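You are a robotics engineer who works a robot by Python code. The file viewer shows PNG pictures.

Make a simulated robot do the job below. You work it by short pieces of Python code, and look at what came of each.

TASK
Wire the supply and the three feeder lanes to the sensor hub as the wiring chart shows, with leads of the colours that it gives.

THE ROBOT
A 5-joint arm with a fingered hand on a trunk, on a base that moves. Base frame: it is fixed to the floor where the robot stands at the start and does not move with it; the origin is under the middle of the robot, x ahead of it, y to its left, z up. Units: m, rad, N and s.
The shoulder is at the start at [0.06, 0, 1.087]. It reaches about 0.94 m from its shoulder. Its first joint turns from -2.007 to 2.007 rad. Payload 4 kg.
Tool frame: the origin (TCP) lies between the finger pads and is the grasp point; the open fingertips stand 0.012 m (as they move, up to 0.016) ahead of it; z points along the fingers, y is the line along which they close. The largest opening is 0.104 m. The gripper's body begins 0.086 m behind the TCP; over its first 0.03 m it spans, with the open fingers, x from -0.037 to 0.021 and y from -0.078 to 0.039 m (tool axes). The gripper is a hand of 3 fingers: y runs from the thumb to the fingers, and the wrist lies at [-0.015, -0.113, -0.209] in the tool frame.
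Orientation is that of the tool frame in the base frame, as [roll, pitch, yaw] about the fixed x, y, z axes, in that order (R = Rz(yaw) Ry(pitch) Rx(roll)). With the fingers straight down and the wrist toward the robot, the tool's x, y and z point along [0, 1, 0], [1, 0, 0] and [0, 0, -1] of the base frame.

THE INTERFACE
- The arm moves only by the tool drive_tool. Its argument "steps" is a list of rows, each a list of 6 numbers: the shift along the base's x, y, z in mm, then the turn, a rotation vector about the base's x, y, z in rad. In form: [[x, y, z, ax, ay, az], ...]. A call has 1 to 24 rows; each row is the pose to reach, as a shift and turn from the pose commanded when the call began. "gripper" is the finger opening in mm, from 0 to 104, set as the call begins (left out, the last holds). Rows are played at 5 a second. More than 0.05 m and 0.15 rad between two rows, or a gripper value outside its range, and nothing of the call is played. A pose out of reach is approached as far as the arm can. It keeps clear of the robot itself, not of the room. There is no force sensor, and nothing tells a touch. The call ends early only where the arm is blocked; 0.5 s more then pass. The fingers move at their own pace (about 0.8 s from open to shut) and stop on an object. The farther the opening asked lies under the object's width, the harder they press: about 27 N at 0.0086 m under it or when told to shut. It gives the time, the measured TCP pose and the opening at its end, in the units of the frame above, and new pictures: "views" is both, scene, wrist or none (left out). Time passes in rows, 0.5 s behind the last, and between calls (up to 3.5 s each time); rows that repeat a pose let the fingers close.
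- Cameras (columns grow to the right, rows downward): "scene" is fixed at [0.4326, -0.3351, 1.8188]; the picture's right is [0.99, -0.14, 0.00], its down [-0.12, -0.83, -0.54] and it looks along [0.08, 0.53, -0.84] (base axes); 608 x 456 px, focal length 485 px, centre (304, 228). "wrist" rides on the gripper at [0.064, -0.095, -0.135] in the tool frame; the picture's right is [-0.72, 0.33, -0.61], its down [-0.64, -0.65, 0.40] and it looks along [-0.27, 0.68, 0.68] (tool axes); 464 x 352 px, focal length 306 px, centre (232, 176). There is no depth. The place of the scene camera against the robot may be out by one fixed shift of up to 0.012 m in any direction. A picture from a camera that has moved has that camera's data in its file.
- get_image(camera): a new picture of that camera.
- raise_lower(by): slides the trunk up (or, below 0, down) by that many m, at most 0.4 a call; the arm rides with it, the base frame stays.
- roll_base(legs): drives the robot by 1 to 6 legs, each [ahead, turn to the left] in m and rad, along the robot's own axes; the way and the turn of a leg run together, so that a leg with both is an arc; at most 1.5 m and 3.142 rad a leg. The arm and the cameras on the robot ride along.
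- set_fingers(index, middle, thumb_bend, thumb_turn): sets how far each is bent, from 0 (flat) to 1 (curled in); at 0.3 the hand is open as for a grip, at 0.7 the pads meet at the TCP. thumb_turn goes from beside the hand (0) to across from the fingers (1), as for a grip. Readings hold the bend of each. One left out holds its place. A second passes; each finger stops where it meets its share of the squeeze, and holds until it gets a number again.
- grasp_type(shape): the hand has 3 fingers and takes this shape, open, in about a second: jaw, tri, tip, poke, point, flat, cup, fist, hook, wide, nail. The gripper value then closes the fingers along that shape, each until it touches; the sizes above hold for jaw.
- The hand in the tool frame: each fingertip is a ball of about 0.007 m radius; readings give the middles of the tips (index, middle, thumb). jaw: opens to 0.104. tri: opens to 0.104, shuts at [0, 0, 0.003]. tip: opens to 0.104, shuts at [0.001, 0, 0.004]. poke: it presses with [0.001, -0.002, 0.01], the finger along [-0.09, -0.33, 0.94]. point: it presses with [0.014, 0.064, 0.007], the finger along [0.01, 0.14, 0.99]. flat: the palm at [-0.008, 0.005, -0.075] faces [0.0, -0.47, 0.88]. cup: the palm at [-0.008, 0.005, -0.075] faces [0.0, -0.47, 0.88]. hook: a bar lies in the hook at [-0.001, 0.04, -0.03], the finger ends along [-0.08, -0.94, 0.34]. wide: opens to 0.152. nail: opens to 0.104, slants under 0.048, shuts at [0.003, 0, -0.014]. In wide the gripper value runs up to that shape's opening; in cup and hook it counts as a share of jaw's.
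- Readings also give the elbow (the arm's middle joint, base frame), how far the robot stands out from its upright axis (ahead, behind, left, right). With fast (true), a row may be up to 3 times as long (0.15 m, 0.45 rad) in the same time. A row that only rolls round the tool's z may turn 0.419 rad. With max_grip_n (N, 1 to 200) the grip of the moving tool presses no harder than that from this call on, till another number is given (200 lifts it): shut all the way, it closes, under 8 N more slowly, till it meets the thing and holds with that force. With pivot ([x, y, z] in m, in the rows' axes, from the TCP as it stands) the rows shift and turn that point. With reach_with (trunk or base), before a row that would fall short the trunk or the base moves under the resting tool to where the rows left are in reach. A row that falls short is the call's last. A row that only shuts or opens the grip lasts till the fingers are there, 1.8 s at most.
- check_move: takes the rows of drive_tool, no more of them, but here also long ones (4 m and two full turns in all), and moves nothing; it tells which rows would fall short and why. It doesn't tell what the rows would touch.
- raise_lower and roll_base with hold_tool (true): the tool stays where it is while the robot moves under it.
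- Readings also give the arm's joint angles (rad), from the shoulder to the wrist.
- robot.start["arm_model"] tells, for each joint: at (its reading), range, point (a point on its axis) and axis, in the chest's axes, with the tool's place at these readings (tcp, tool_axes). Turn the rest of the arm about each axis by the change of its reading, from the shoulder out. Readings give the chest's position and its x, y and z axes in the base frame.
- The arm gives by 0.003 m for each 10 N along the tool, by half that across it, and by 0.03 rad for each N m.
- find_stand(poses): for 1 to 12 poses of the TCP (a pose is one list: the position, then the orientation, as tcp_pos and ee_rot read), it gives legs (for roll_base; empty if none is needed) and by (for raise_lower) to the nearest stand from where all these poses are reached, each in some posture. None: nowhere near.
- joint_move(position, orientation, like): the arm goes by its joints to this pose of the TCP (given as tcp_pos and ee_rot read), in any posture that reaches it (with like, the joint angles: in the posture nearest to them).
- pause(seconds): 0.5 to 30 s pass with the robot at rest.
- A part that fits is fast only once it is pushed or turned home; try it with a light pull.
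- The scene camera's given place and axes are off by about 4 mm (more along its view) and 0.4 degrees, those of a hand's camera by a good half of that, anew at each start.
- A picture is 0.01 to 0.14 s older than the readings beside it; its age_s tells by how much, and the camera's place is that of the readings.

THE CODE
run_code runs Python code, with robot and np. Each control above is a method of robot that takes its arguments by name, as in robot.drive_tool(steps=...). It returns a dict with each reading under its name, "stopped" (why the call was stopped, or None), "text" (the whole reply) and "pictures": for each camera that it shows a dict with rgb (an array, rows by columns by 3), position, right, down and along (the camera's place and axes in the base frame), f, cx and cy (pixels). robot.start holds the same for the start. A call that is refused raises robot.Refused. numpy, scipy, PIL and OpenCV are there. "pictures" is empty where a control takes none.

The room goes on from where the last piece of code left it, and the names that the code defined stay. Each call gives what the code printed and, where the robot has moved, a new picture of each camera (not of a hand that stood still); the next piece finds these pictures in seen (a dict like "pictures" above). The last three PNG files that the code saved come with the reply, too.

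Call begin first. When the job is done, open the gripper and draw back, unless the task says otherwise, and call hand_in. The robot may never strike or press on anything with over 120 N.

Request:
begin()

```text
The code runs in /workdir/runs/start0.
time_s: 0.0
tcp_pos: [0.2972, 0.0147, 0.9565]
ee_rot: [-2.533, 0.0, 1.569]
finger_gap: 0.1037
shape: jaw
bend: [0.3, 0.3, 0.3, 0.97]
fingertips: [[0.0064, 0.058, 0.0032], [-0.0111, 0.0589, 0.0036], [-0.0003, -0.0598, 0.0028]]
joint angles: [0.0, -0.124, 0.0, 2.519, 0.0, 0.71, 0.0]
elbow: [0.0562, -0.0, 1.4276]
trunk travel left (down, up): [-0.6, 0.39]
robot x, y, heading: [-0.0006, 0.0028, -0.0]
stands out: [0.384, 0.286, 0.326, 0.326]
chest position: [-0.0006, 0.0005, 1.0868]
chest axes: [[1.0, 0.0, 0.0], [0.0, 1.0, -0.0001], [0.0, 0.0001, 1.0]]
at 0 s; pictures: scene, wrist
```

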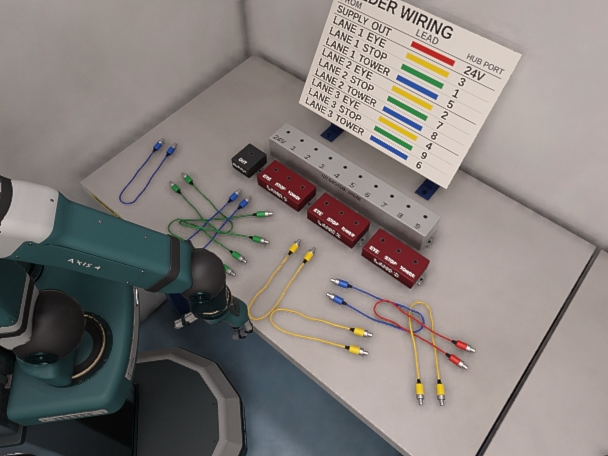

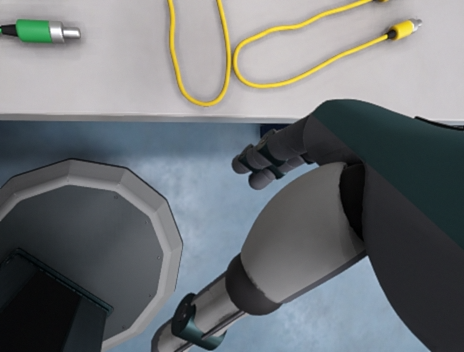

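```python
from PIL import Image
import cv2, time
print({k:v for k,v in robot.start.items() if k not in('pictures',)})
for k,p in robot.start['pictures'].items():
    print(k,{a:b for a,b in p.items() if a!='rgb'})
im=robot.start['pictures']['scene']['rgb']
def crop(im,x0,y0,x1,y1,s,name):
    c=cv2.resize(im[y0:y1,x0:x1],None,fx=s,fy=s,interpolation=cv2.INTER_CUBIC)
    Image.fromarray(c).save(name)
crop(im,280,0,540,200,4,'a.png')
crop(im,210,110,460,300,5,'b.png')
crop(im,80,110,500,430,3,'c.png')
```

```text
{'stopped': None, 'text': 'time_s: 0.0\ntcp_pos: [0.2972, 0.0147, 0.9565]\nee_rot: [-2.533, 0.0, 1.569]\nfinger_gap: 0.1037\nshape: jaw\nbend: [0.3, 0.3, 0.3, 0.97]\nfingertips: [[0.0064, 0.058, 0.0032], [-0.0111, 0.0589, 0.0036], [-0.0003, -0.0598, 0.0028]]\njoint angles: [0.0, -0.124, 0.0, 2.519, 0.0, 0.71, 0.0]\nelbow: [0.0562, -0.0, 1.4276]\ntrunk travel left (down, up): [-0.6, 0.39]\nrobot x, y, heading: [-0.0006, 0.0028, -0.0]\nstands out: [0.384, 0.286, 0.326, 0.326]\nchest position: [-0.0006, 0.0005, 1.0868]\nchest axes: [[1.0, 0.0, 0.0], [0.0, 1.0, -0.0001], [0.0, 0.0001, 1.0]]', 'time_s': 0.0, 'tcp_pos': [0.2972, 0.0147, 0.9565], 'ee_rot': [-2.533, 0.0, 1.569], 'finger_gap': 0.1037, 'shape': 'jaw', 'bend': [0.3, 0.3, 0.3, 0.97], 'fingertips': [[0.0064, 0.058, 0.0032], [-0.0111, 0.0589, 0.0036], [-0.0003, -0.0598, 0.0028]], 'joint angles': [0.0, -0.124, 0.0, 2.519, 0.0, 0.71, 0.0], 'elbow': [0.0562, -0.0, 1.4276], 'trunk travel left (down, up)': [-0.6, 0.39], 'robot x, y, heading': [-0.0006, 0.0028, -0.0], 'stands out': [0.384, 0.286, 0.326, 0.326], 'chest position': [-0.0006, 0.0005, 1.0868], 'chest axes': [[1.0, 0.0, 0.0], [0.0, 1.0, -0.0001], [0.0, 0.0001, 1.0]], 'arm_model': {'at': [0.00087, -0.12444, 0.0, 2.51851, 0.0, 0.71105, 0.0], 'range': [[-1.95477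, 1.95477], [-0.31416, 2.70526], [0.0, 0.0], [0.03491, 2.56563], [0.0, 0.0], [-2.00713, 2.00713], [-3.00197, 3.00197]], 'point': [[0.06, -0.0001, -0.0999], [0.06, -0.0001, 0.0001], [0.0474, -0.0001, 0.1011], [0.0549, -0.0001, 0.3414], [0.1595, -0.0002, 0.2836], [0.3234, -0.0003, 0.1068], [0.326, -0.0003, 0.0368]], 'axis': [[0.0, 0.0001, -1.0], [0.0008, 1.0, 0.0001], [0.0, 0.0, 0.0], [0.0008, 1.0, 0.0001], [0.0, 0.0, 0.0], [0.0008, 1.0, 0.0001], [0.0365, 0.0001, -0.9993]], 'slides': [False, False, False, False, False, False, False], 'tcp': [0.2968, 0.0148, -0.1297], 'tool_axes': [[0.0009, 1.0, 0.0001], [0.8201, -0.0007, -0.5722], [-0.5722, 0.0006, -0.8201]]}}
scene {'position': array([ 0.4326, -0.3351,  1.8188]), 'right': array([ 0.9895, -0.1446,  0.    ]), 'down': array([-0.1217, -0.8324, -0.5406]), 'along': array([ 0.0782,  0.5349, -0.8413]), 'f': 484.9, 'cx': 304.0, 'cy': 228.0, 'age_s': 0.045}
wrist {'position': array([0.2964, 0.0801, 1.122 ]), 'right': array([ 0.6173, -0.7204,  0.3163]), 'down': array([-0.7678, -0.6394,  0.0423]), 'along': array([ 0.1718, -0.2689, -0.9478]), 'f': 306.2, 'cx': 232.0, 'cy': 176.0, 'age_s': 0.034}
at 0 s; pictures: a.png, b.png, c.png
```

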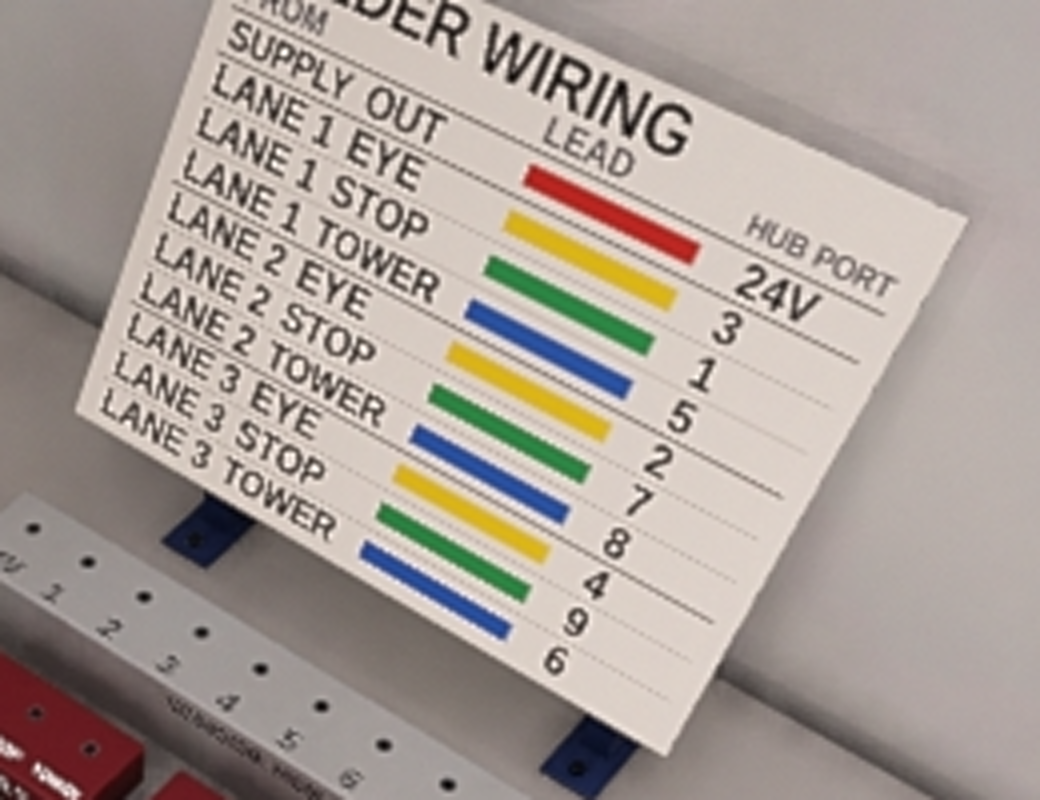

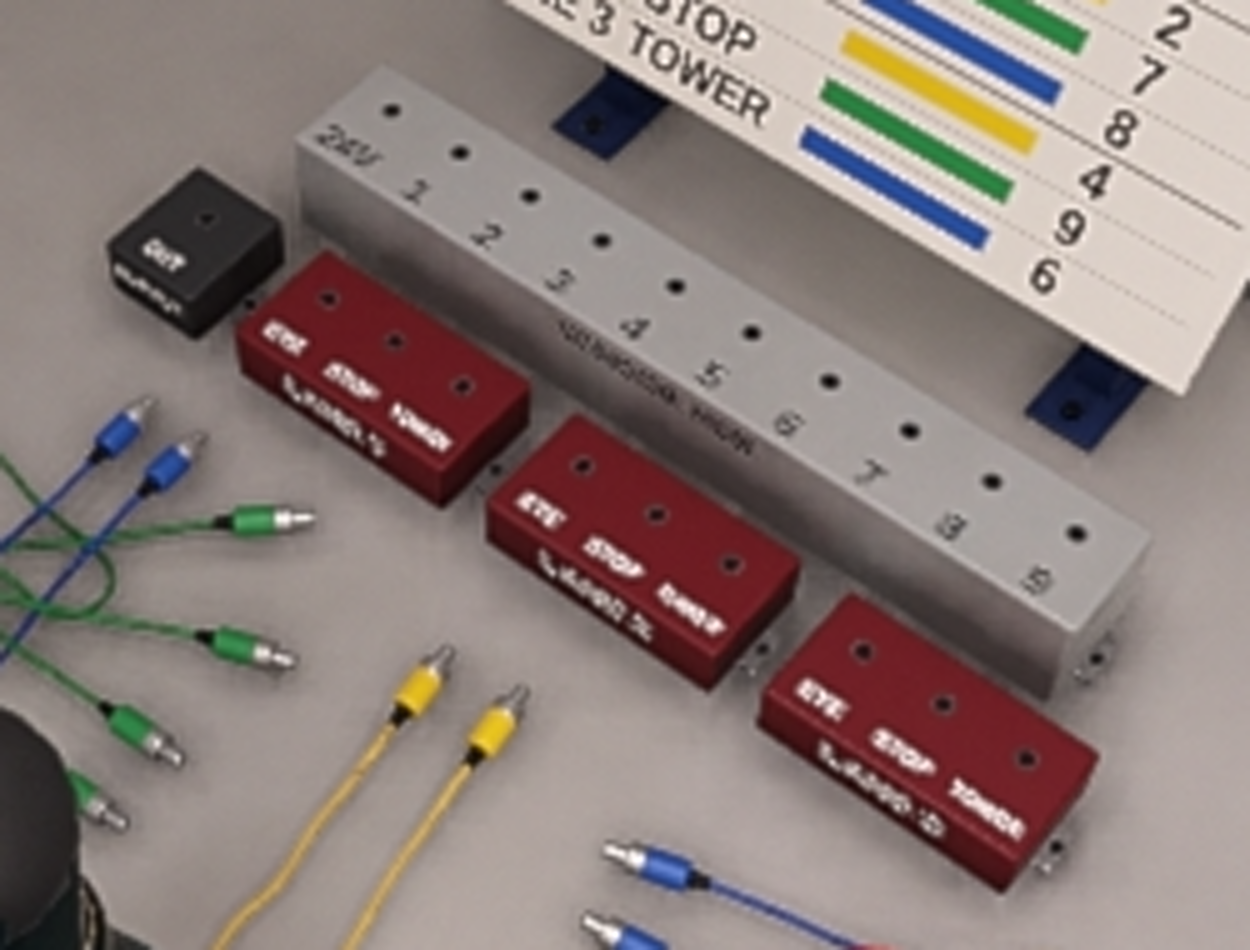

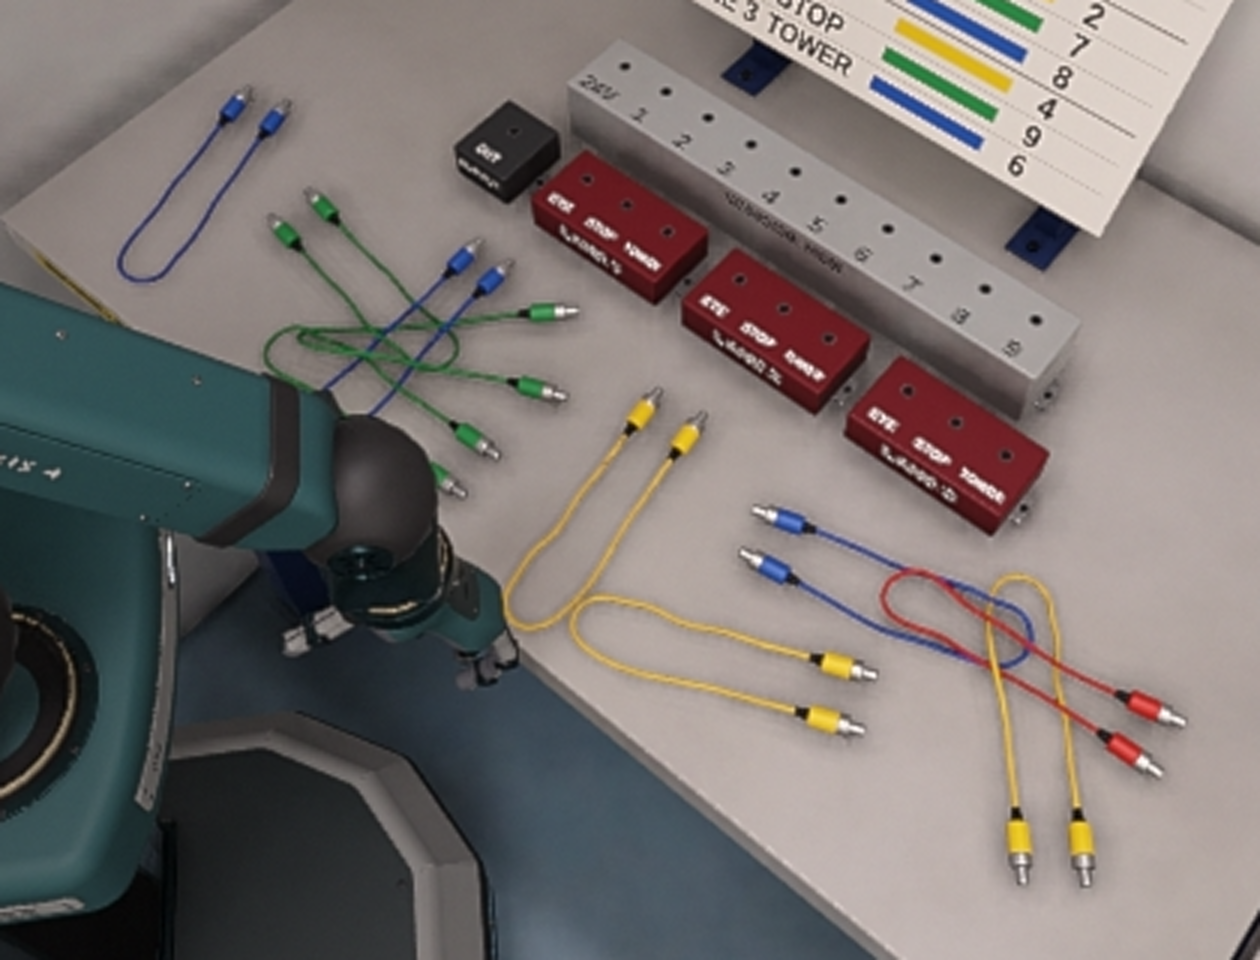

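```python
from scipy.spatial.transform import Rotation as Rot
np.set_printoptions(precision=4,suppress=True,linewidth=150)
S0=robot.start['pictures']['scene'];W0=robot.start['pictures']['wrist']
def ray(c,u,v):
    d=np.array(c['along'])+np.array(c['right'])*(u-c['cx'])/c['f']+np.array(c['down'])*(v-c['cy'])/c['f']
    return np.array(c['position']),d/np.linalg.norm(d)
def onz(c,u,v,z):
    o,d=ray(c,u,v);return o+d*(z-o[2])/d[2]
def proj(c,P):
    d=np.asarray(P)-np.array(c['position']);w=d@np.array(c['along'])
    return np.stack([c['cx']+c['f']*(d@np.array(c['right']))/w,c['cy']+c['f']*(d@np.array(c['down']))/w],-1)
def tri(obs):
    A=np.zeros((3,3));b=np.zeros(3)
    for c,u,v in obs:
        o,d=ray(c,u,v);M=np.eye(3)-np.outer(d,d);A+=M;b+=M@o
    P=np.linalg.solve(A,b)
    return P,[proj(c,P)-[u,v] for c,u,v in obs]
print(tri([(S0,354,350),(W0,403,29)]))
print(tri([(S0,231.5,273),(W0,66,33)]))
print(tri([(S0,257,319.5),(W0,205,105)]))
def topdown(c,z,x0,x1,y0,y1,res):
    # picture right = +x , up = +y
    xs=np.arange(x0,x1,res);ys=np.arange(y1,y0,-res)
    X,Y=np.meshgrid(xs,ys);P=np.stack([X,Y,np.full_like(X,z)],-1)
    uv=proj(c,P).astype(np.float32)
    return cv2.remap(c['rgb'],uv[...,0]-.5,uv[...,1]-.5,cv2.INTER_CUBIC)
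crop(W0['rgb'],0,0,464,352,2.5,'a.png')
```

```text
(array([ 0.5771, -0.0347,  0.8716]), [array([-0.1602,  0.3336]), array([ 0.0881, -0.7855])])
(array([0.3438, 0.1811, 0.8542]), [array([-0.4244,  1.0223]), array([-1.2337, -3.4523])])
(array([0.3858, 0.0672, 0.8409]), [array([-2.0067,  2.0368]), array([ 0.7726, -6.5345])])
at 0 s; pictures: a.png
```

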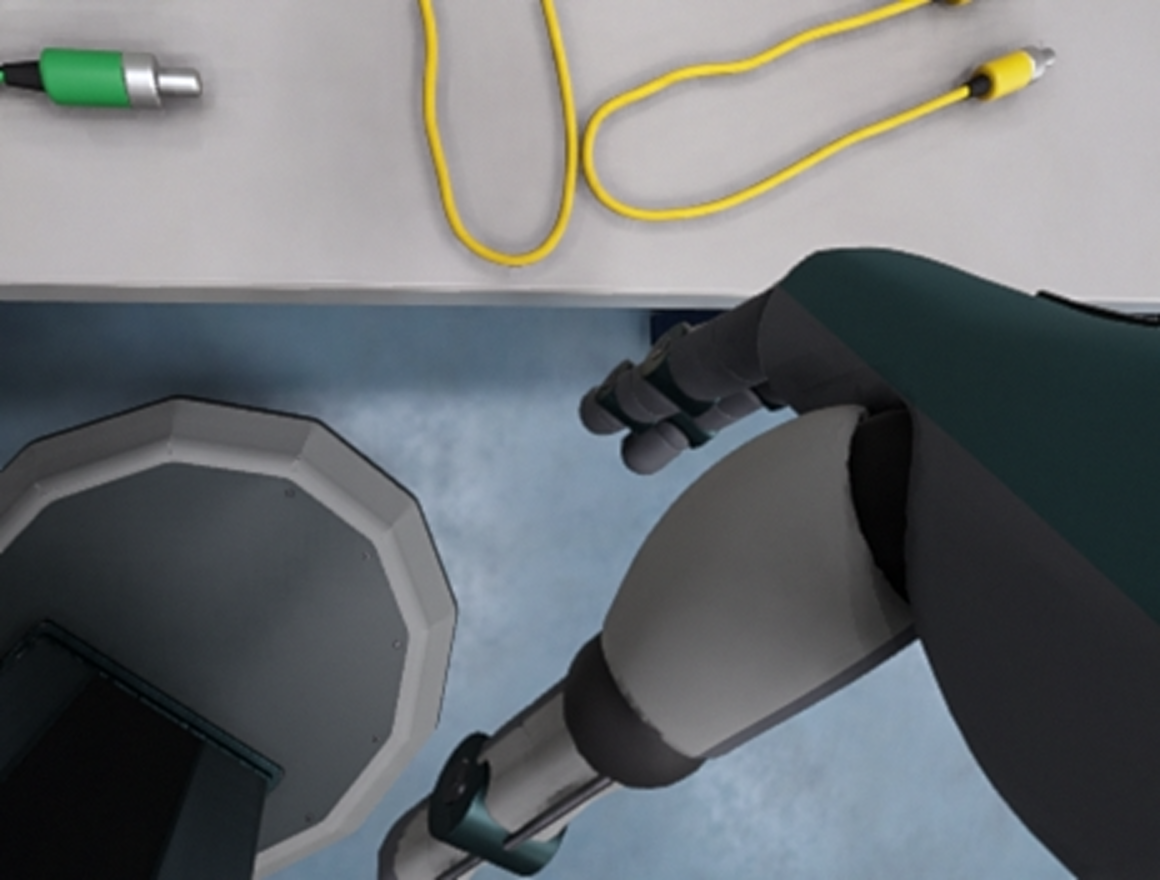

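```python
def grid(img,x0,x1,y0,y1,res,step=0.1):
    img=img.copy()
    for x in np.arange(np.ceil(x0/step)*step,x1,step):
        u=int((x-x0)/res);cv2.line(img,(u,0),(u,img.shape[0]),(0,255,255),1);cv2.putText(img,f'{x:.2f}',(u+2,12),0,0.45,(255,255,255),1)
    for y in np.arange(np.ceil(y0/step)*step,y1,step):
        v=int((y1-y)/res);cv2.line(img,(0,v),(img.shape[1],v),(0,255,255),1);cv2.putText(img,f'{y:.2f}',(2,v-2),0,0.45,(255,255,255),1)
    return img
a=(-0.1,1.2,-0.4,1.1,0.00125)
Image.fromarray(grid(topdown(S0,0.86,*a),*a)).save('a.png')
for n,uv in dict(e1=(82,183),e2=(380,428),e3=(252,57),e4=(598,247)).items(): print(n,onz(S0,*uv,0.855))
```

```text
e1 [-0.0103  0.4913  0.855 ]
e2 [ 0.5984 -0.1821  0.855 ]
e3 [0.4548 0.915  0.855 ]
e4 [1.1851 0.1282 0.855 ]
at 0 s; pictures: a.png
```

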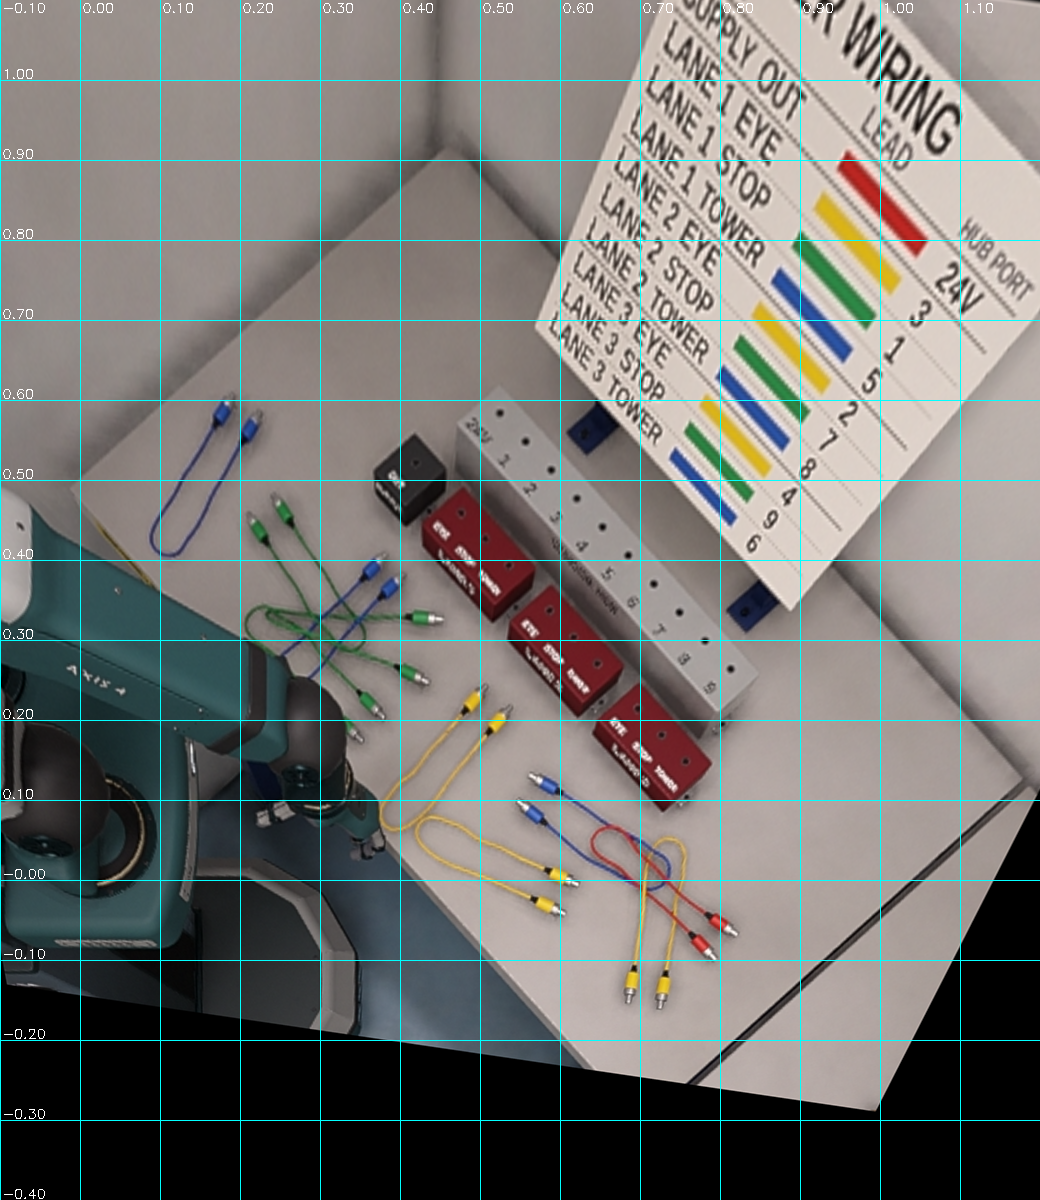

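```python
lib = r'''
import numpy as np, cv2, pickle
from PIL import Image
from scipy.spatial.transform import Rotation as Rot
from scipy.optimize import least_squares
AM=robot.start['arm_model']; JI=[0,1,3,5,6]
Q0=np.array(AM['at'])[JI]; QR=np.array(AM['range'])[JI]; JP=np.array(AM['point'])[JI]; JA=np.array(AM['axis'])[JI]
JA=JA/np.linalg.norm(JA,axis=1)[:,None]
T0p=np.array(AM['tcp']); T0R=Rot.from_matrix(np.array(AM['tool_axes']).T).as_matrix()
def unit(v):
    v=np.asarray(v,float);return v/np.linalg.norm(v)
def rod(a,t):
    K=np.array([[0,-a[2],a[1]],[a[2],0,-a[0]],[-a[1],a[0],0]]);return np.eye(3)+np.sin(t)*K+(1-np.cos(t))*K@K
def Rz(t): return rod([0,0,1.],t)
def fk_c(q,pts=False):
    R=np.eye(3);p=np.zeros(3);P=[]
    for i in range(5):
        P.append(R@JP[i]+p)
        Ri=rod(JA[i],q[i]-Q0[i]);p=p+R@(JP[i]-Ri@JP[i]);R=R@Ri
    if pts: return R@T0p+p,R@T0R,P
    return R@T0p+p,R@T0R
class St: pass
if 'st' not in globals(): st=St()
def upd(r):
    st.r=r;st.p=np.array(r['tcp_pos']);st.R=Rot.from_euler('xyz',r['ee_rot']).as_matrix()
    st.q=np.array(r['joint angles'])[JI];st.cp=np.array(r['chest position']);st.cR=Rot.from_matrix(np.array(r['chest axes']).T).as_matrix()
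    st.base=np.array(r['robot x, y, heading']);st.gap=r['finger_gap'];st.tips=np.array(r['fingertips'])
    if r.get('stopped'): print('STOPPED:',r['stopped'])
    return r
def fk(q,cp=None,cR=None):
    cp=st.cp if cp is None else cp;cR=st.cR if cR is None else cR
    p,R=fk_c(q);return cp+cR@p,cR@R
'''
open('lib0.py','w').write(lib);exec(lib)
upd(robot.start);print(fk(st.q),st.p,st.R)
r=upd(robot.raise_lower(by=0.2));print(r['text'])
for g in [60,40,25,17,0]:
    r=upd(robot.drive_tool(steps=[[0]*6]*3,gripper=g));print(g,r['finger_gap'],r['bend'],r['fingertips'])
print(r['text'])
```

```text
(array([0.2961, 0.0155, 0.9568]), array([[ 0.    ,  0.8202, -0.5721],
       [ 1.    , -0.    ,  0.    ],
       [-0.    , -0.5721, -0.8202]])) [0.2972 0.0147 0.9565] [[ 0.0018  0.8205 -0.5717]
 [ 1.     -0.0015  0.001 ]
 [ 0.     -0.5717 -0.8205]]
time_s: 3.0
tcp_pos: [0.2957, 0.0156, 1.1564]
ee_rot: [-2.533, 0.0, 1.569]
finger_gap: 0.1037
shape: jaw
bend: [0.3, 0.3, 0.3, 0.97]
fingertips: [[0.0064, 0.058, 0.0032], [-0.0111, 0.0589, 0.0036], [-0.0003, -0.0598, 0.0028]]
joint angles: [0.0, -0.126, 0.0, 2.519, 0.0, 0.712, 0.0]
elbow: [0.0569, -0.0036, 1.6271]
trunk travel left (down, up): [-0.8, 0.19]
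robot x, y, heading: [-0.0006, 0.0028, -0.0]
stands out: [0.383, 0.286, 0.326, 0.326]
chest position: [-0.0, 0.0002, 1.2851]
chest axes: [[1.0, 0.0, 0.0003], [0.0, 1.0, -0.0001], [-0.0003, 0.0001, 1.0]]
60 0.0592 [0.47, 0.48, 0.47, 1.0] [[0.006, 0.0372, 0.0038], [-0.0111, 0.0358, 0.0032], [-0.0012, -0.0376, 0.0035]]
40 0.0398 [0.55, 0.55, 0.55, 1.0] [[0.0063, 0.0267, 0.0034], [-0.0119, 0.0267, 0.0046], [-0.0003, -0.0287, 0.0036]]
25 0.0249 [0.61, 0.6, 0.6, 1.0] [[0.006, 0.0189, 0.004], [-0.0113, 0.0196, 0.0035], [0.0, -0.0203, 0.0028]]
17 0.0169 [0.63, 0.64, 0.63, 1.0] [[0.0064, 0.0162, 0.0038], [-0.0111, 0.0157, 0.0045], [-0.0001, -0.0157, 0.0036]]
0 0.0 [0.71, 0.72, 0.72, 1.0] [[0.006, 0.0017, 0.0034], [-0.0095, 0.001, 0.0035], [-0.001, -0.0027, -0.0002]]
time_s: 10.3
tcp_pos: [0.2964, 0.0149, 1.1579]
ee_rot: [-2.533, 0.0, 1.569]
finger_gap: 0.0
shape: jaw
bend: [0.71, 0.72, 0.72, 1.0]
fingertips: [[0.006, 0.0017, 0.0034], [-0.0095, 0.001, 0.0035], [-0.001, -0.0027, -0.0002]]
joint angles: [0.0, -0.127, 0.0, 2.517, 0.0, 0.716, 0.0]
elbow: [0.0535, 0.0016, 1.6288]
joints allow a turn about the tool's z of: [0.0, 0.0]
trunk travel left (down, up): [-0.8, 0.19]
robot x, y, heading: [-0.0006, 0.0028, -0.0]
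stands out: [0.381, 0.286, 0.326, 0.326]
chest position: [0.0003, 0.0001, 1.2852]
chest axes: [[1.0, 0.0, 0.0], [0.0, 1.0, -0.0001], [0.0, 0.0001, 1.0]]
at 10 s; pictures: scene, wrist
```

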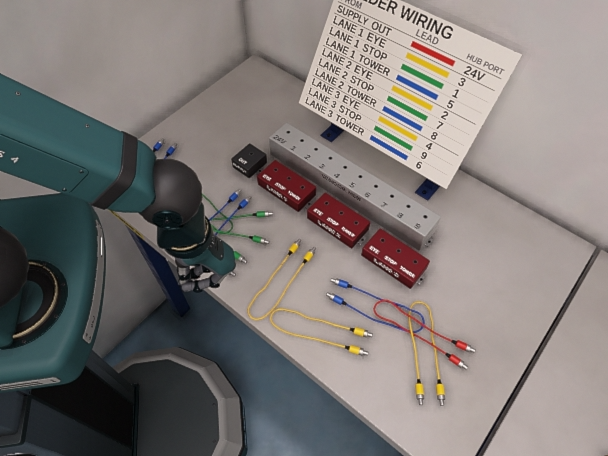

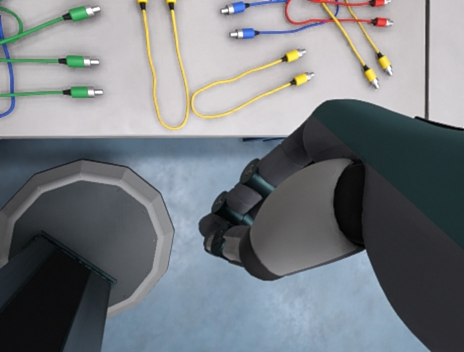

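```python
lib1 = r'''
def ray(c,u,v):
    d=np.array(c['along'])+np.array(c['right'])*(u-c['cx'])/c['f']+np.array(c['down'])*(v-c['cy'])/c['f']
    return np.array(c['position']),d/np.linalg.norm(d)
def onz(c,u,v,z):
    o,d=ray(c,u,v);return o+d*(z-o[2])/d[2]
def proj(c,P):
    d=np.asarray(P)-np.array(c['position']);w=d@np.array(c['along'])
    return np.stack([c['cx']+c['f']*(d@np.array(c['right']))/w,c['cy']+c['f']*(d@np.array(c['down']))/w],-1)
def crop(im,x0,y0,x1,y1,s,name=None):
    c=cv2.resize(im[y0:y1,x0:x1],None,fx=s,fy=s,interpolation=cv2.INTER_CUBIC)
    if name: Image.fromarray(c).save(name)
    return c
def rv(R): return Rot.from_matrix(R).as_rotvec()
def rm(v): return Rot.from_rotvec(v).as_matrix()
AX=unit(T0R.T@JA[4])   # roll axis in tool frame
def solve(res,q0,lim=0.02):
    q0=np.clip(q0,QR[:,0]+lim+1e-4,QR[:,1]-lim-1e-4)
    s=least_squares(res,q0,bounds=(QR[:,0]+lim,QR[:,1]-lim),xtol=1e-10,ftol=1e-12)
    return s.x,np.linalg.norm(s.fun)
def ik(p,R,q0=None,w=0.1,cp=None,cR=None):
    def res(q):
        a,B=fk(q,cp,cR);return np.r_[a-p,w*rv(B@R.T)]
    return solve(res,st.q if q0 is None else q0)
def ik_ax(pt,pw,at,aw,q0=None,cp=None,cR=None):
    def res(q):
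        a,B=fk(q,cp,cR);return np.r_[a+B@pt-pw,0.2*(B@at-aw)]
    return solve(res,st.q if q0 is None else q0)
def ik_roll(pt,pw,pitch,roll,q0=None):
    # pitch: roll axis from straight down, + outward
    def res(q):
        a,B=fk(q);return np.r_[a+B@pt-pw,0.2*(pitch_of(q)-pitch),0.2*(q[4]-roll)]
    return solve(res,st.q if q0 is None else q0)
def pitch_of(q): return np.arctan2(JA[4][0],-JA[4][2])-(q[1:4].sum()-Q0[1:4].sum())
def sync():
    st.Cp=st.p.copy();q,_=ik(st.p,st.R);st.CR=fk(q)[1]
def play(poses,gripper=None,views='none',**kw):
    # poses: list of (p,R), absolute
    r=None
    for i in range(0,len(poses),24):
        ch=poses[i:i+24]
        rows=[list(map(float,np.r_[(p-st.Cp)*1000,rv(R@st.CR.T)])) for p,R in ch]
        a=dict(steps=rows,views=views if i+24>=len(poses) else 'none',**kw)
        if gripper is not None and i==0: a['gripper']=float(gripper)
        r=upd(robot.drive_tool(**a))
        st.Cp,st.CR=ch[-1][0].copy(),ch[-1][1].copy()
        st.err=np.r_[(st.p-st.Cp)*1000,rv(st.R@st.CR.T)*1000]
        if r['stopped'] or 'short' in r['text']:
            print('!!',r['text']);st.bad=True;raise RuntimeError('move stopped or short')
    return r
def qnow(): return ik(st.Cp,st.CR)[0]
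def jpath(qa,qb,dl=0.03,da=0.1):
    n=1
    while True:
        P=[fk(qa+(qb-qa)*k/n) for k in range(n+1)]
        m=max(max(np.linalg.norm(P[k+1][0]-P[k][0])/dl,np.linalg.norm(rv(P[k+1][1]@P[k][1].T))/da) for k in range(n))
        if m<=1: return P[1:]
        n=max(n+1,int(n*m))
def goq(q,dl=0.03,da=0.1,**kw):
    P=jpath(qnow(),q,dl,da);return play(P+[P[-1]],**kw)
def pic(cam='wrist'):
    r=robot.get_image(camera=cam);c=dict(r['pictures'][cam])
    c['Cp']=st.Cp.copy();c['CR']=st.CR.copy();c['p']=st.p.copy();c['R']=st.R.copy();c['q']=st.q.copy();c['gap']=st.gap
    return c
'''
open('lib1.py','w').write(lib1);exec(lib1)
sync();print(AX,pitch_of(st.q))
TH=np.radians(42.2);EU=np.array([np.cos(TH),np.sin(TH),0]);EV=np.array([-np.sin(TH),np.cos(TH),0]);EZ=np.array([0,0,1.])
def W(u,v,z): return u*EU+v*EV+z*EZ
def UV(P): 
    P=np.asarray(P);return np.stack([P@EU,P@EV,P@EZ],-1)
CAMT=np.array([0.064,-0.095,-0.135])
q,e=ik_roll(np.zeros(3),W(0.5,-0.05,1.08),0.1,0.0);print(q,e)
r=goq(q,gripper=104);print(r['text'],st.err)
c=pic();print({k:v for k,v in c.items() if k!='rgb'})
print(st.R.T@(c['position']-st.p),st.R.T@c['right'],st.R.T@c['down'],st.R.T@c['along'])
SV=[c]
```

```text
[0.     0.6018 0.7987] 0.035629337758928174
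[-0.6825  0.5315  1.8873  0.6228  0.    ] 8.825052221008114e-13
time_s: 13.5
tcp_pos: [0.4049, 0.2982, 1.0791]
ee_rot: [-2.591, 0.0, 2.255]
finger_gap: 0.0968
shape: jaw
bend: [0.32, 0.3, 0.34, 0.97]
fingertips: [[0.0065, 0.0558, 0.0042], [-0.0106, 0.0593, 0.0037], [0.0005, -0.0598, 0.0013]]
joint angles: [-0.681, 0.539, 0.0, 1.88, 0.0, 0.627, -0.005]
elbow: [0.2202, 0.1303, 1.557]
joints allow a turn about the tool's z of: [0.0, 0.0]
trunk travel left (down, up): [-0.8, 0.19]
robot x, y, heading: [-0.0006, 0.0028, -0.0]
stands out: [0.484, 0.286, 0.365, 0.326]
chest position: [0.0003, -0.0003, 1.2852]
chest axes: [[1.0, 0.0, 0.0], [0.0, 1.0, 0.0002], [0.0, -0.0002, 1.0]] [ 0.9117 -0.6201 -0.9    -3.0891  3.7899  1.7489]
{'position': array([0.3562, 0.3419, 1.2438]), 'right': array([ 0.9189, -0.1765,  0.3529]), 'down': array([-0.1872, -0.9824, -0.004 ]), 'along': array([ 0.3473, -0.0624, -0.9356]), 'f': 306.2, 'cx': 232.0, 'cy': 176.0, 'age_s': 0.019, 'Cp': array([0.404 , 0.2988, 1.08  ]), 'CR': array([[-0.6307,  0.6633, -0.4028],
       [ 0.776 ,  0.5391, -0.3273],
       [ 0.    , -0.519 , -0.8548]]), 'p': array([0.4049, 0.2982, 1.0791]), 'R': array([[-0.6321,  0.6604, -0.4054],
       [ 0.7749,  0.5386, -0.3307],
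       [ 0.    , -0.5232, -0.8522]]), 'q': array([-0.681,  0.539,  1.88 ,  0.627, -0.005]), 'gap': 0.0968}
[ 0.0646 -0.0948 -0.1351] [-0.7176  0.3271 -0.6149] [-0.643  -0.6507  0.4042] [-0.2679  0.6852  0.6772]
at 14 s; pictures: scene, wrist
```

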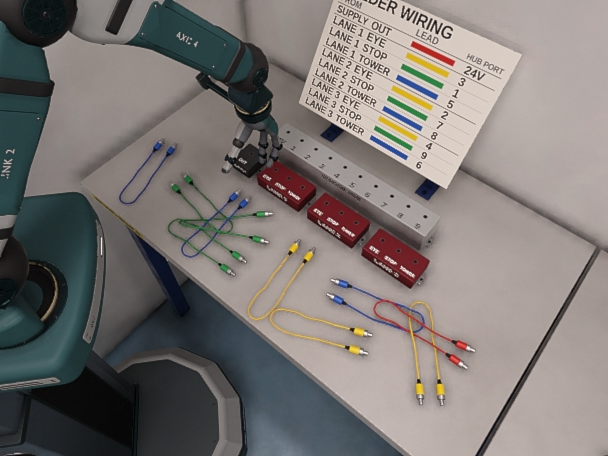

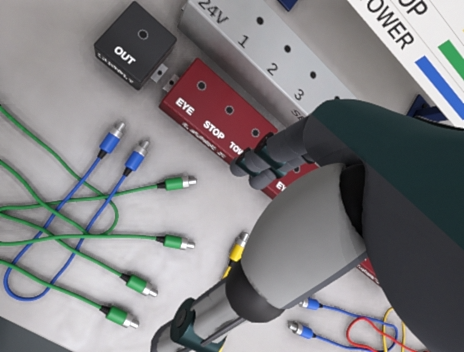

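```python
CAMR=np.array([st.R.T@c['right'],st.R.T@c['down'],st.R.T@c['along']]).T
CAMR=Rot.from_matrix(CAMR).as_matrix();CAMT=st.R.T@(c['position']-st.p)
print(tri([(S0,251.3,153.6),(c,143,34.5)]),tri([(S0,275.7,169.8),(c,201.5,86)]),tri([(S0,301.9,140.4),(c,260,20.5)]))
def look(P,d,pitch,roll,uv=(150,110)):
    pt=CAMT+CAMR@unit([(uv[0]-232)/306.2,(uv[1]-176)/306.2,1])*d
    return ik_roll(pt,P,pitch,roll)
out=[]
for v,d,pi,ro in [(0.0,0.30,0.0,0.0),(-0.1,0.30,0.0,0),(-0.2,0.3,0.0,0),(-0.3,0.3,0,0),(-0.4,0.3,0,0)]:
    q,e=look(W(0.67,v,0.91),d,pi,ro);p,R=fk(q);print(q,e,UV(p))
```

```text
(array([0.4165, 0.4954, 0.8881]), [array([-1.0808,  0.7381]), array([ 2.5497, -1.4744])]) (array([0.4722, 0.4322, 0.8903]), [array([-0.8452,  0.7409]), array([ 1.8939, -1.3506])]) (array([0.5481, 0.4953, 0.9171]), [array([-0.2082,  0.4499]), array([ 0.6772, -0.9158])])
[-0.6452  0.9565  1.2262  0.9589  0.    ] 1.4974352428032892e-08 [ 0.6187 -0.0782  1.0421]
[-0.4861  0.961   1.2173  0.9633  0.    ] 1.3604798463758156e-12 [ 0.607  -0.169   1.0421]
[-0.3354  1.0167  1.1083  1.0167  0.    ] 1.196288845893253e-08 [ 0.5973 -0.2588  1.0421]
[-0.1989  1.1411  0.8643  1.1362  0.    ] 1.281342172298183e-11 [ 0.59   -0.3484  1.0421]
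[-0.0792  1.4729  0.2146  1.4379  0.0043] 0.003806117767933972 [ 0.5814 -0.4359  1.0413]
at 14 s; pictures: none, as the robot has not moved
```

```python
def sheet(ims,n,name):
    h,w=ims[0].shape[:2];rows=(len(ims)+n-1)//n
    S=np.zeros((rows*h,n*w,3),np.uint8)
    for i,im in enumerate(ims): S[i//n*h:i//n*h+h,i%n*w:i%n*w+w]=im
    Image.fromarray(S).save(name)
plan=[(0.0,0.30,0.0,0.0),(-0.1,0.30,0.1,0),(-0.2,0.3,0.2,0),(-0.3,0.3,0.3,0),(-0.37,0.32,0.35,0),
      (-0.3,0.32,0.4,1.0),(-0.15,0.32,0.4,1.0),(0.0,0.32,0.4,1.0),(0.0,0.36,0.6,0.0),(-0.15,0.36,0.6,0.0),(-0.3,0.36,0.6,0.0),(-0.25,0.3,0.2,-1.0)]
Q=[]
for v,d,pi,ro in plan:
    q,e=look(W(0.66,v,0.91),d,pi,ro);p,R=fk(q);print(q,round(e,4),UV(p));Q.append(q)
assert all(UV(fk(q)[0])[0]<0.69 and fk(q)[0][2]>1.02 for q in Q)
for q in Q:
    goq(q);robot.pause(seconds=0.5);SV.append(pic());print(st.err)
sheet([c['rgb'] for c in SV[1:7]],3,'a.png');sheet([c['rgb'] for c in SV[7:]],3,'b.png')
```

```text
[-0.6437  0.9268  1.2845  0.9304  0.    ] 0.0 [ 0.6086 -0.0781  1.0421]
[-0.482   0.8378  1.4678  0.736   0.    ] 0.0 [ 0.5841 -0.1655  1.037 ]
[-0.3292  0.8048  1.5551  0.5817  0.    ] 0.0 [ 0.5637 -0.2483  1.0307]
[-0.1912  0.8172  1.5666  0.4578  0.    ] 0.0 [ 0.5479 -0.3285  1.0232]
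[-0.1033  0.8041  1.551   0.4365  0.    ] 0.0 [ 0.5333 -0.3808  1.0367]
[-0.272   0.6619  2.0043  0.0755  1.    ] 0.0 [ 0.5257 -0.2396  1.0127]
[-0.4904  0.5947  2.1561 -0.0091  1.    ] 0.0 [ 0.5158 -0.1201  1.0127]
[-0.7313  0.5825  2.1845 -0.0253  1.    ] 0.0 [ 0.5128 -0.0053  1.0127]
[-0.6379  0.4789  2.2882 -0.2255 -0.    ] 0.0 [ 0.5015 -0.0708  1.0389]
[-0.3983  0.4918  2.2602 -0.2104 -0.    ] 0.0 [ 0.4893 -0.1812  1.0389]
[-0.1858  0.5618  2.1118 -0.132  -0.    ] 0.0 [ 0.4865 -0.2945  1.0389]
[-0.3163  1.0805  0.9589  0.9023 -1.    ] 0.0 [ 0.6436 -0.332   1.0485]
Traceback (most recent call last):
  File "code7", line 12, in <module>
    assert all(UV(fk(q)[0])[0]<0.69 and fk(q)[0][2]>1.02 for q in Q)
           ~~~^^^^^^^^^^^^^^^^^^^^^^^^^^^^^^^^^^^^^^^^^^^^^^^^^^^^^^
AssertionError
at 14 s; pictures: none, as the robot has not moved
```

```python
for q in Q:
    goq(q);robot.pause(seconds=0.5);SV.append(pic());print(st.err)
sheet([c['rgb'] for c in SV[1:7]],3,'a.png');sheet([c['rgb'] for c in SV[7:]],3,'b.png')
```

```text
[-0.2918 -0.3623 -1.6595 -0.4242 -1.4843  3.5319]
[-1.1485 -0.4892 -0.6847 -0.4152  0.8866  1.2123]
[ 0.6604  0.1617 -1.1982 -1.6726  1.357   4.0375]
[ 0.63   -1.0931 -1.7126 -2.0411  3.5259 -1.9646]
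[ 1.0501  1.7292 -1.7784 -2.796  -1.4227  3.8253]
[-0.2527  0.3538 -1.0388  1.1284 -0.4339 -4.6886]
[ 0.8667 -1.1052 -1.3722  1.7576 -1.2722 -0.3762]
[-0.1645  0.6874 -1.1997  0.4392 -3.6642 -1.1812]
[ 0.3061  0.2724 -0.341   0.9249  0.4752  2.3727]
[ 1.0505 -0.8151 -1.2834 -0.682   1.7207 -1.0616]
[ 0.996   0.001   0.1087 -2.098  -0.5908  2.4226]
[ 0.4888  0.2303 -1.3285  0.0714 -0.0205 -0.8462]
at 45 s; pictures: scene, wrist, a.png, b.png
```

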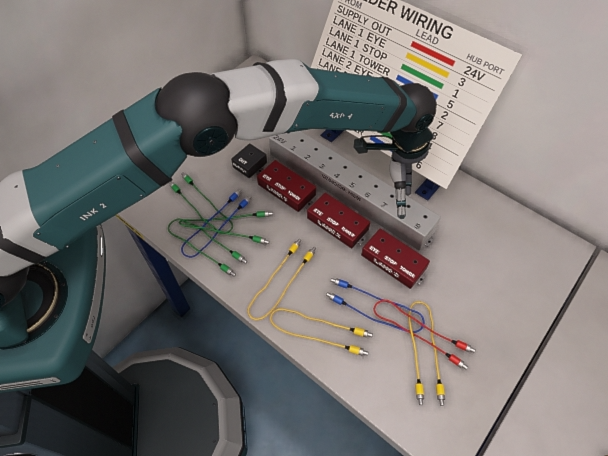

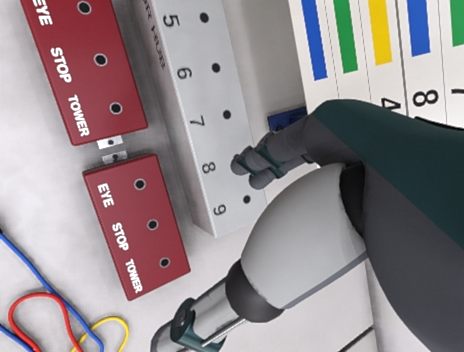

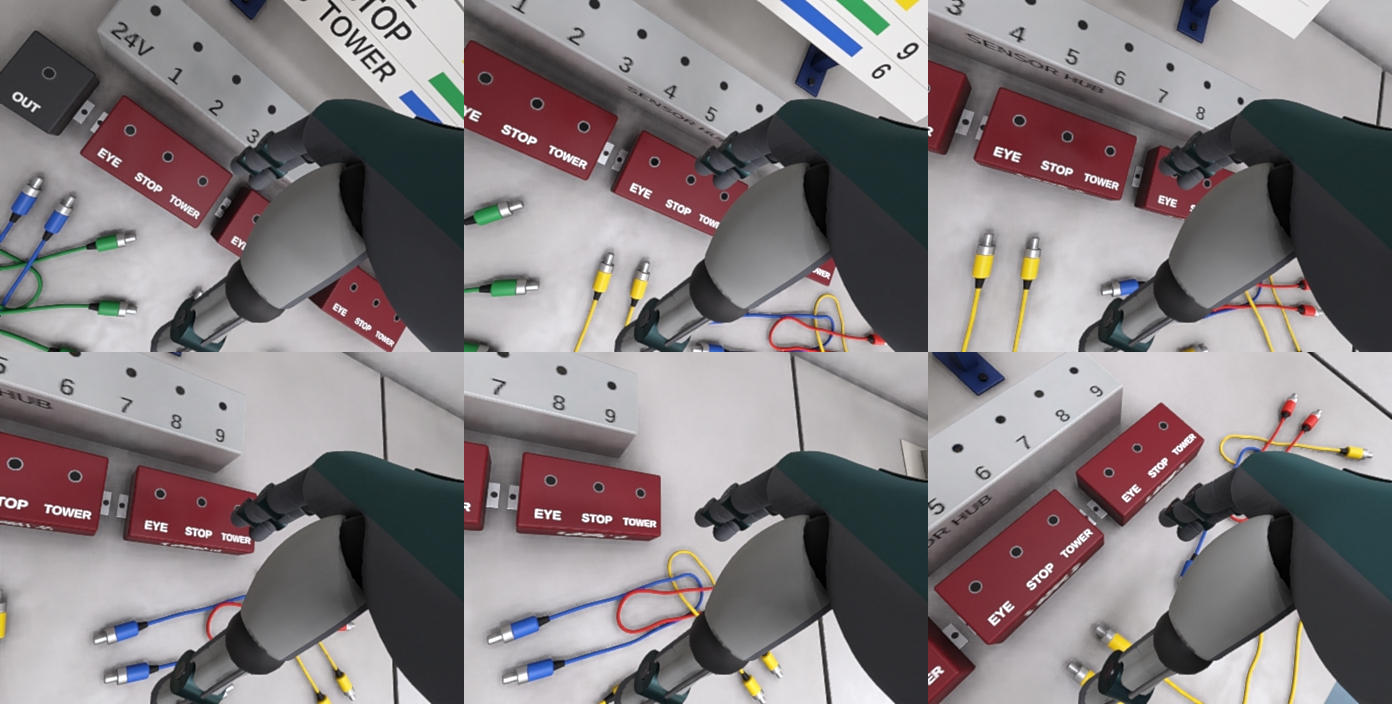

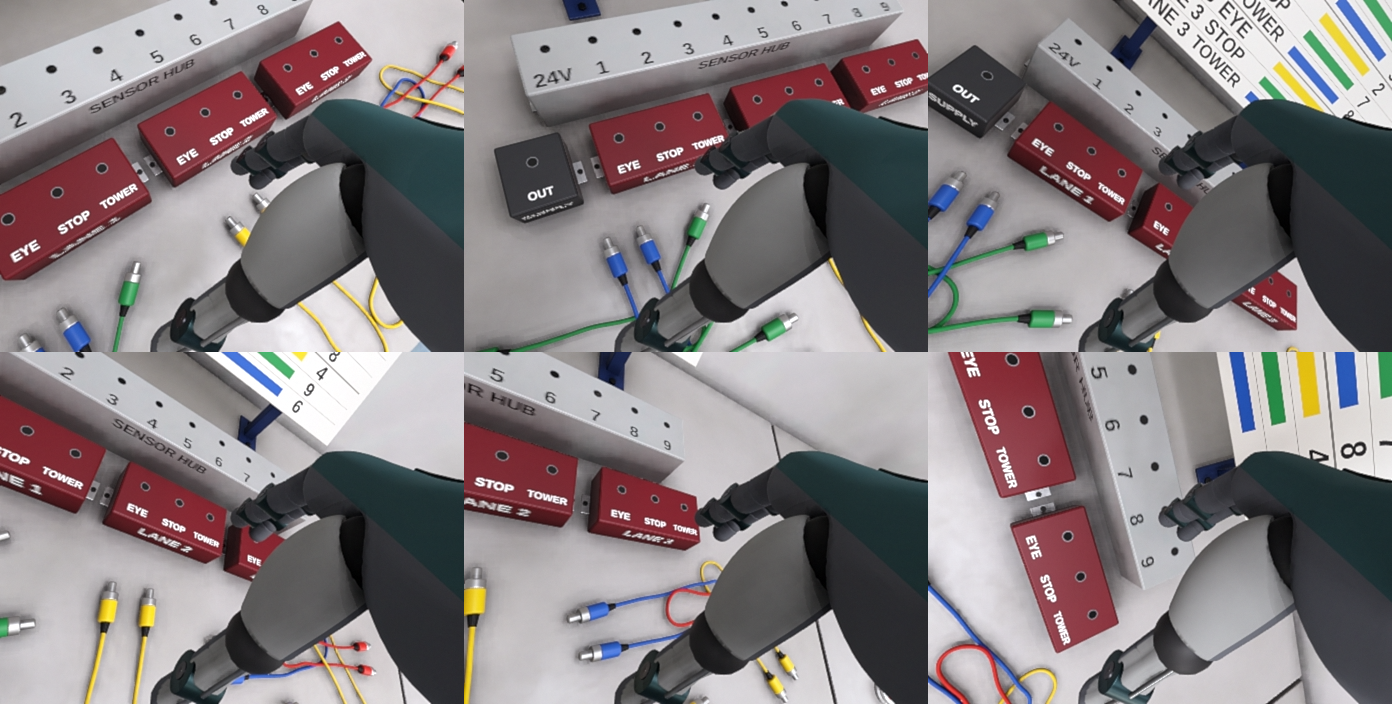

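```python
lib2 = r'''
def rect(c,P,half,res,ex=None,ey=None,pf=None):
    ex=EU if ex is None else ex;ey=EV if ey is None else ey
    hx,hy=(half,half) if np.isscalar(half) else half
    nx=int(round(hx/res));ny=int(round(hy/res))
    X,Y=np.meshgrid(np.arange(-nx,nx+1)*res,np.arange(-ny,ny+1)*res)
    uv=(pf or proj)(c,np.asarray(P)+X[...,None]*ex+Y[...,None]*ey).astype(np.float32)
    return cv2.remap(c['rgb'],uv[...,0]-.5,uv[...,1]-.5,cv2.INTER_CUBIC,borderMode=cv2.BORDER_REPLICATE)
def hole_det(c,P,search=0.006,pf=None):
    res=0.0002;rr=0.0054;n=int(rr/res)
    X,Y=np.meshgrid(np.arange(-n,n+1)*res,np.arange(-n,n+1)*res);r=np.hypot(X,Y)
    T=(1/(1+np.exp(-(r-0.0039)/0.0004))).astype(np.float32);M=(r<0.0051).astype(np.float32)
    im=rect(c,P,search+rr,res,pf=pf).astype(np.float32);g=im.mean(2)
    S=cv2.matchTemplate(g,T,cv2.TM_CCOEFF_NORMED,mask=M);S[~np.isfinite(S)]=0
    i,j=np.unravel_index(S.argmax(),S.shape)
    if not(0<i<S.shape[0]-1 and 0<j<S.shape[1]-1): return None,0
    di=0.5*(S[i-1,j]-S[i+1,j])/(S[i-1,j]-2*S[i,j]+S[i+1,j]);dj=0.5*(S[i,j-1]-S[i,j+1])/(S[i,j-1]-2*S[i,j]+S[i,j+1])
    m=(S.shape[0]-1)/2
    Pn=np.asarray(P)+(j+dj-m)*res*EU+(i+di-m)*res*EV
    return (pf or proj)(c,Pn),S[i,j]
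'''
open('lib2.py','w').write(lib2);exec(lib2)
sc={'H0':(391,110),'H1':(459,152),'H2':(529,195),'H3':(602,240),'H4':(675,286),'H5':(752,333),'H6':(829,381),'H7':(909,431),'H8':(992,482),'H9':(1076,533),
'S':(206,218),'1E':(328,299),'1S':(394,341),'1T':(462,386),'2E':(582,466),'2S':(656,514),'2T':(730,564),'3E':(862,651),'3S':(943,704),'3T':(1026,759)}
sc={k:np.array([210+u/5,110+v/5]) for k,(u,v) in sc.items()}
HP={k:onz(S0,*uv,0.917 if k[0]=='H' else 0.89) for k,uv in sc.items()}
for k in HP: print(k,UV(HP[k]))
# hand mask from survey
stack=np.array([c['rgb'] for c in SV[1:]]).astype(float)
HM=np.zeros((352,464),np.uint8)
cv2.fillPoly(HM,[np.array([(464,112),(420,118),(360,95),(322,95),(300,116),(250,135),(226,158),(232,182),(255,198),(238,235),(220,275),(170,295),(145,352),(464,352)])],1)
OBS=[];tiles=[]
for i,c in enumerate(SV):
    for k,P in HP.items():
        uv=proj(c,P)
        if not(8<uv[0]<456 and 8<uv[1]<344) or HM[int(uv[1]),int(uv[0])]: continue
        d,s=hole_det(c,P,0.008)
        if s>0.8: OBS.append((i,k,d,s))
        if len(tiles)<48 and s>0: tiles.append(rect(c,onz(c,*d,P[2]),0.01,0.0002))
print(len(OBS),np.round([o[3] for o in OBS],2))
sheet(tiles,12,'a.png')
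```

```text
H0 [0.7402 0.0443 0.917 ]
H1 [ 0.7401 -0.0006  0.917 ]
H2 [ 0.7401 -0.0455  0.917 ]
H3 [ 0.74   -0.0911  0.917 ]
H4 [ 0.7394 -0.136   0.917 ]
H5 [ 0.7396 -0.1815  0.917 ]
H6 [ 0.7392 -0.2261  0.917 ]
H7 [ 0.7388 -0.2713  0.917 ]
H8 [ 0.7388 -0.3166  0.917 ]
H9 [ 0.7391 -0.361   0.917 ]
S [0.6436 0.0856 0.89  ]
1E [0.6432 0.0032 0.89  ]
1S [ 0.6438 -0.039   0.89  ]
1T [ 0.6436 -0.0822  0.89  ]
2E [ 0.6431 -0.1559  0.89  ]
2S [ 0.6434 -0.1994  0.89  ]
2T [ 0.6428 -0.2424  0.89  ]
3E [ 0.6426 -0.3156  0.89  ]
3S [ 0.6427 -0.3588  0.89  ]
3T [ 0.6425 -0.402   0.89  ]
107 [0.98 0.98 0.99 0.98 0.99 0.98 0.98 0.95 0.95 0.93 0.95 0.97 0.98 0.95 0.97 0.97 0.99 0.99 0.94 0.94 0.97 0.98 0.99 0.96 0.98 0.98 0.93 0.95 0.98
 0.95 0.96 0.98 0.98 0.93 0.97 0.97 0.98 0.98 0.94 0.96 0.95 0.98 0.96 0.97 0.98 0.99 0.99 0.98 0.95 0.95 0.97 0.98 0.97 0.97 0.99 0.99 0.99 0.98
 0.97 0.97 0.98 0.98 0.99 0.98 0.98 0.99 0.99 0.98 0.97 0.98 0.97 0.97 0.97 0.98 0.98 0.98 0.98 0.96 0.98 0.98 0.97 0.96 0.96 0.98 0.98 0.98 0.98
 0.97 0.98 0.97 0.98 0.97 0.98 0.98 0.97 0.97 0.93 0.94 0.95 0.96 0.98 0.96 0.97 0.98 0.98 0.98 0.99]
at 45 s; pictures: a.png
```

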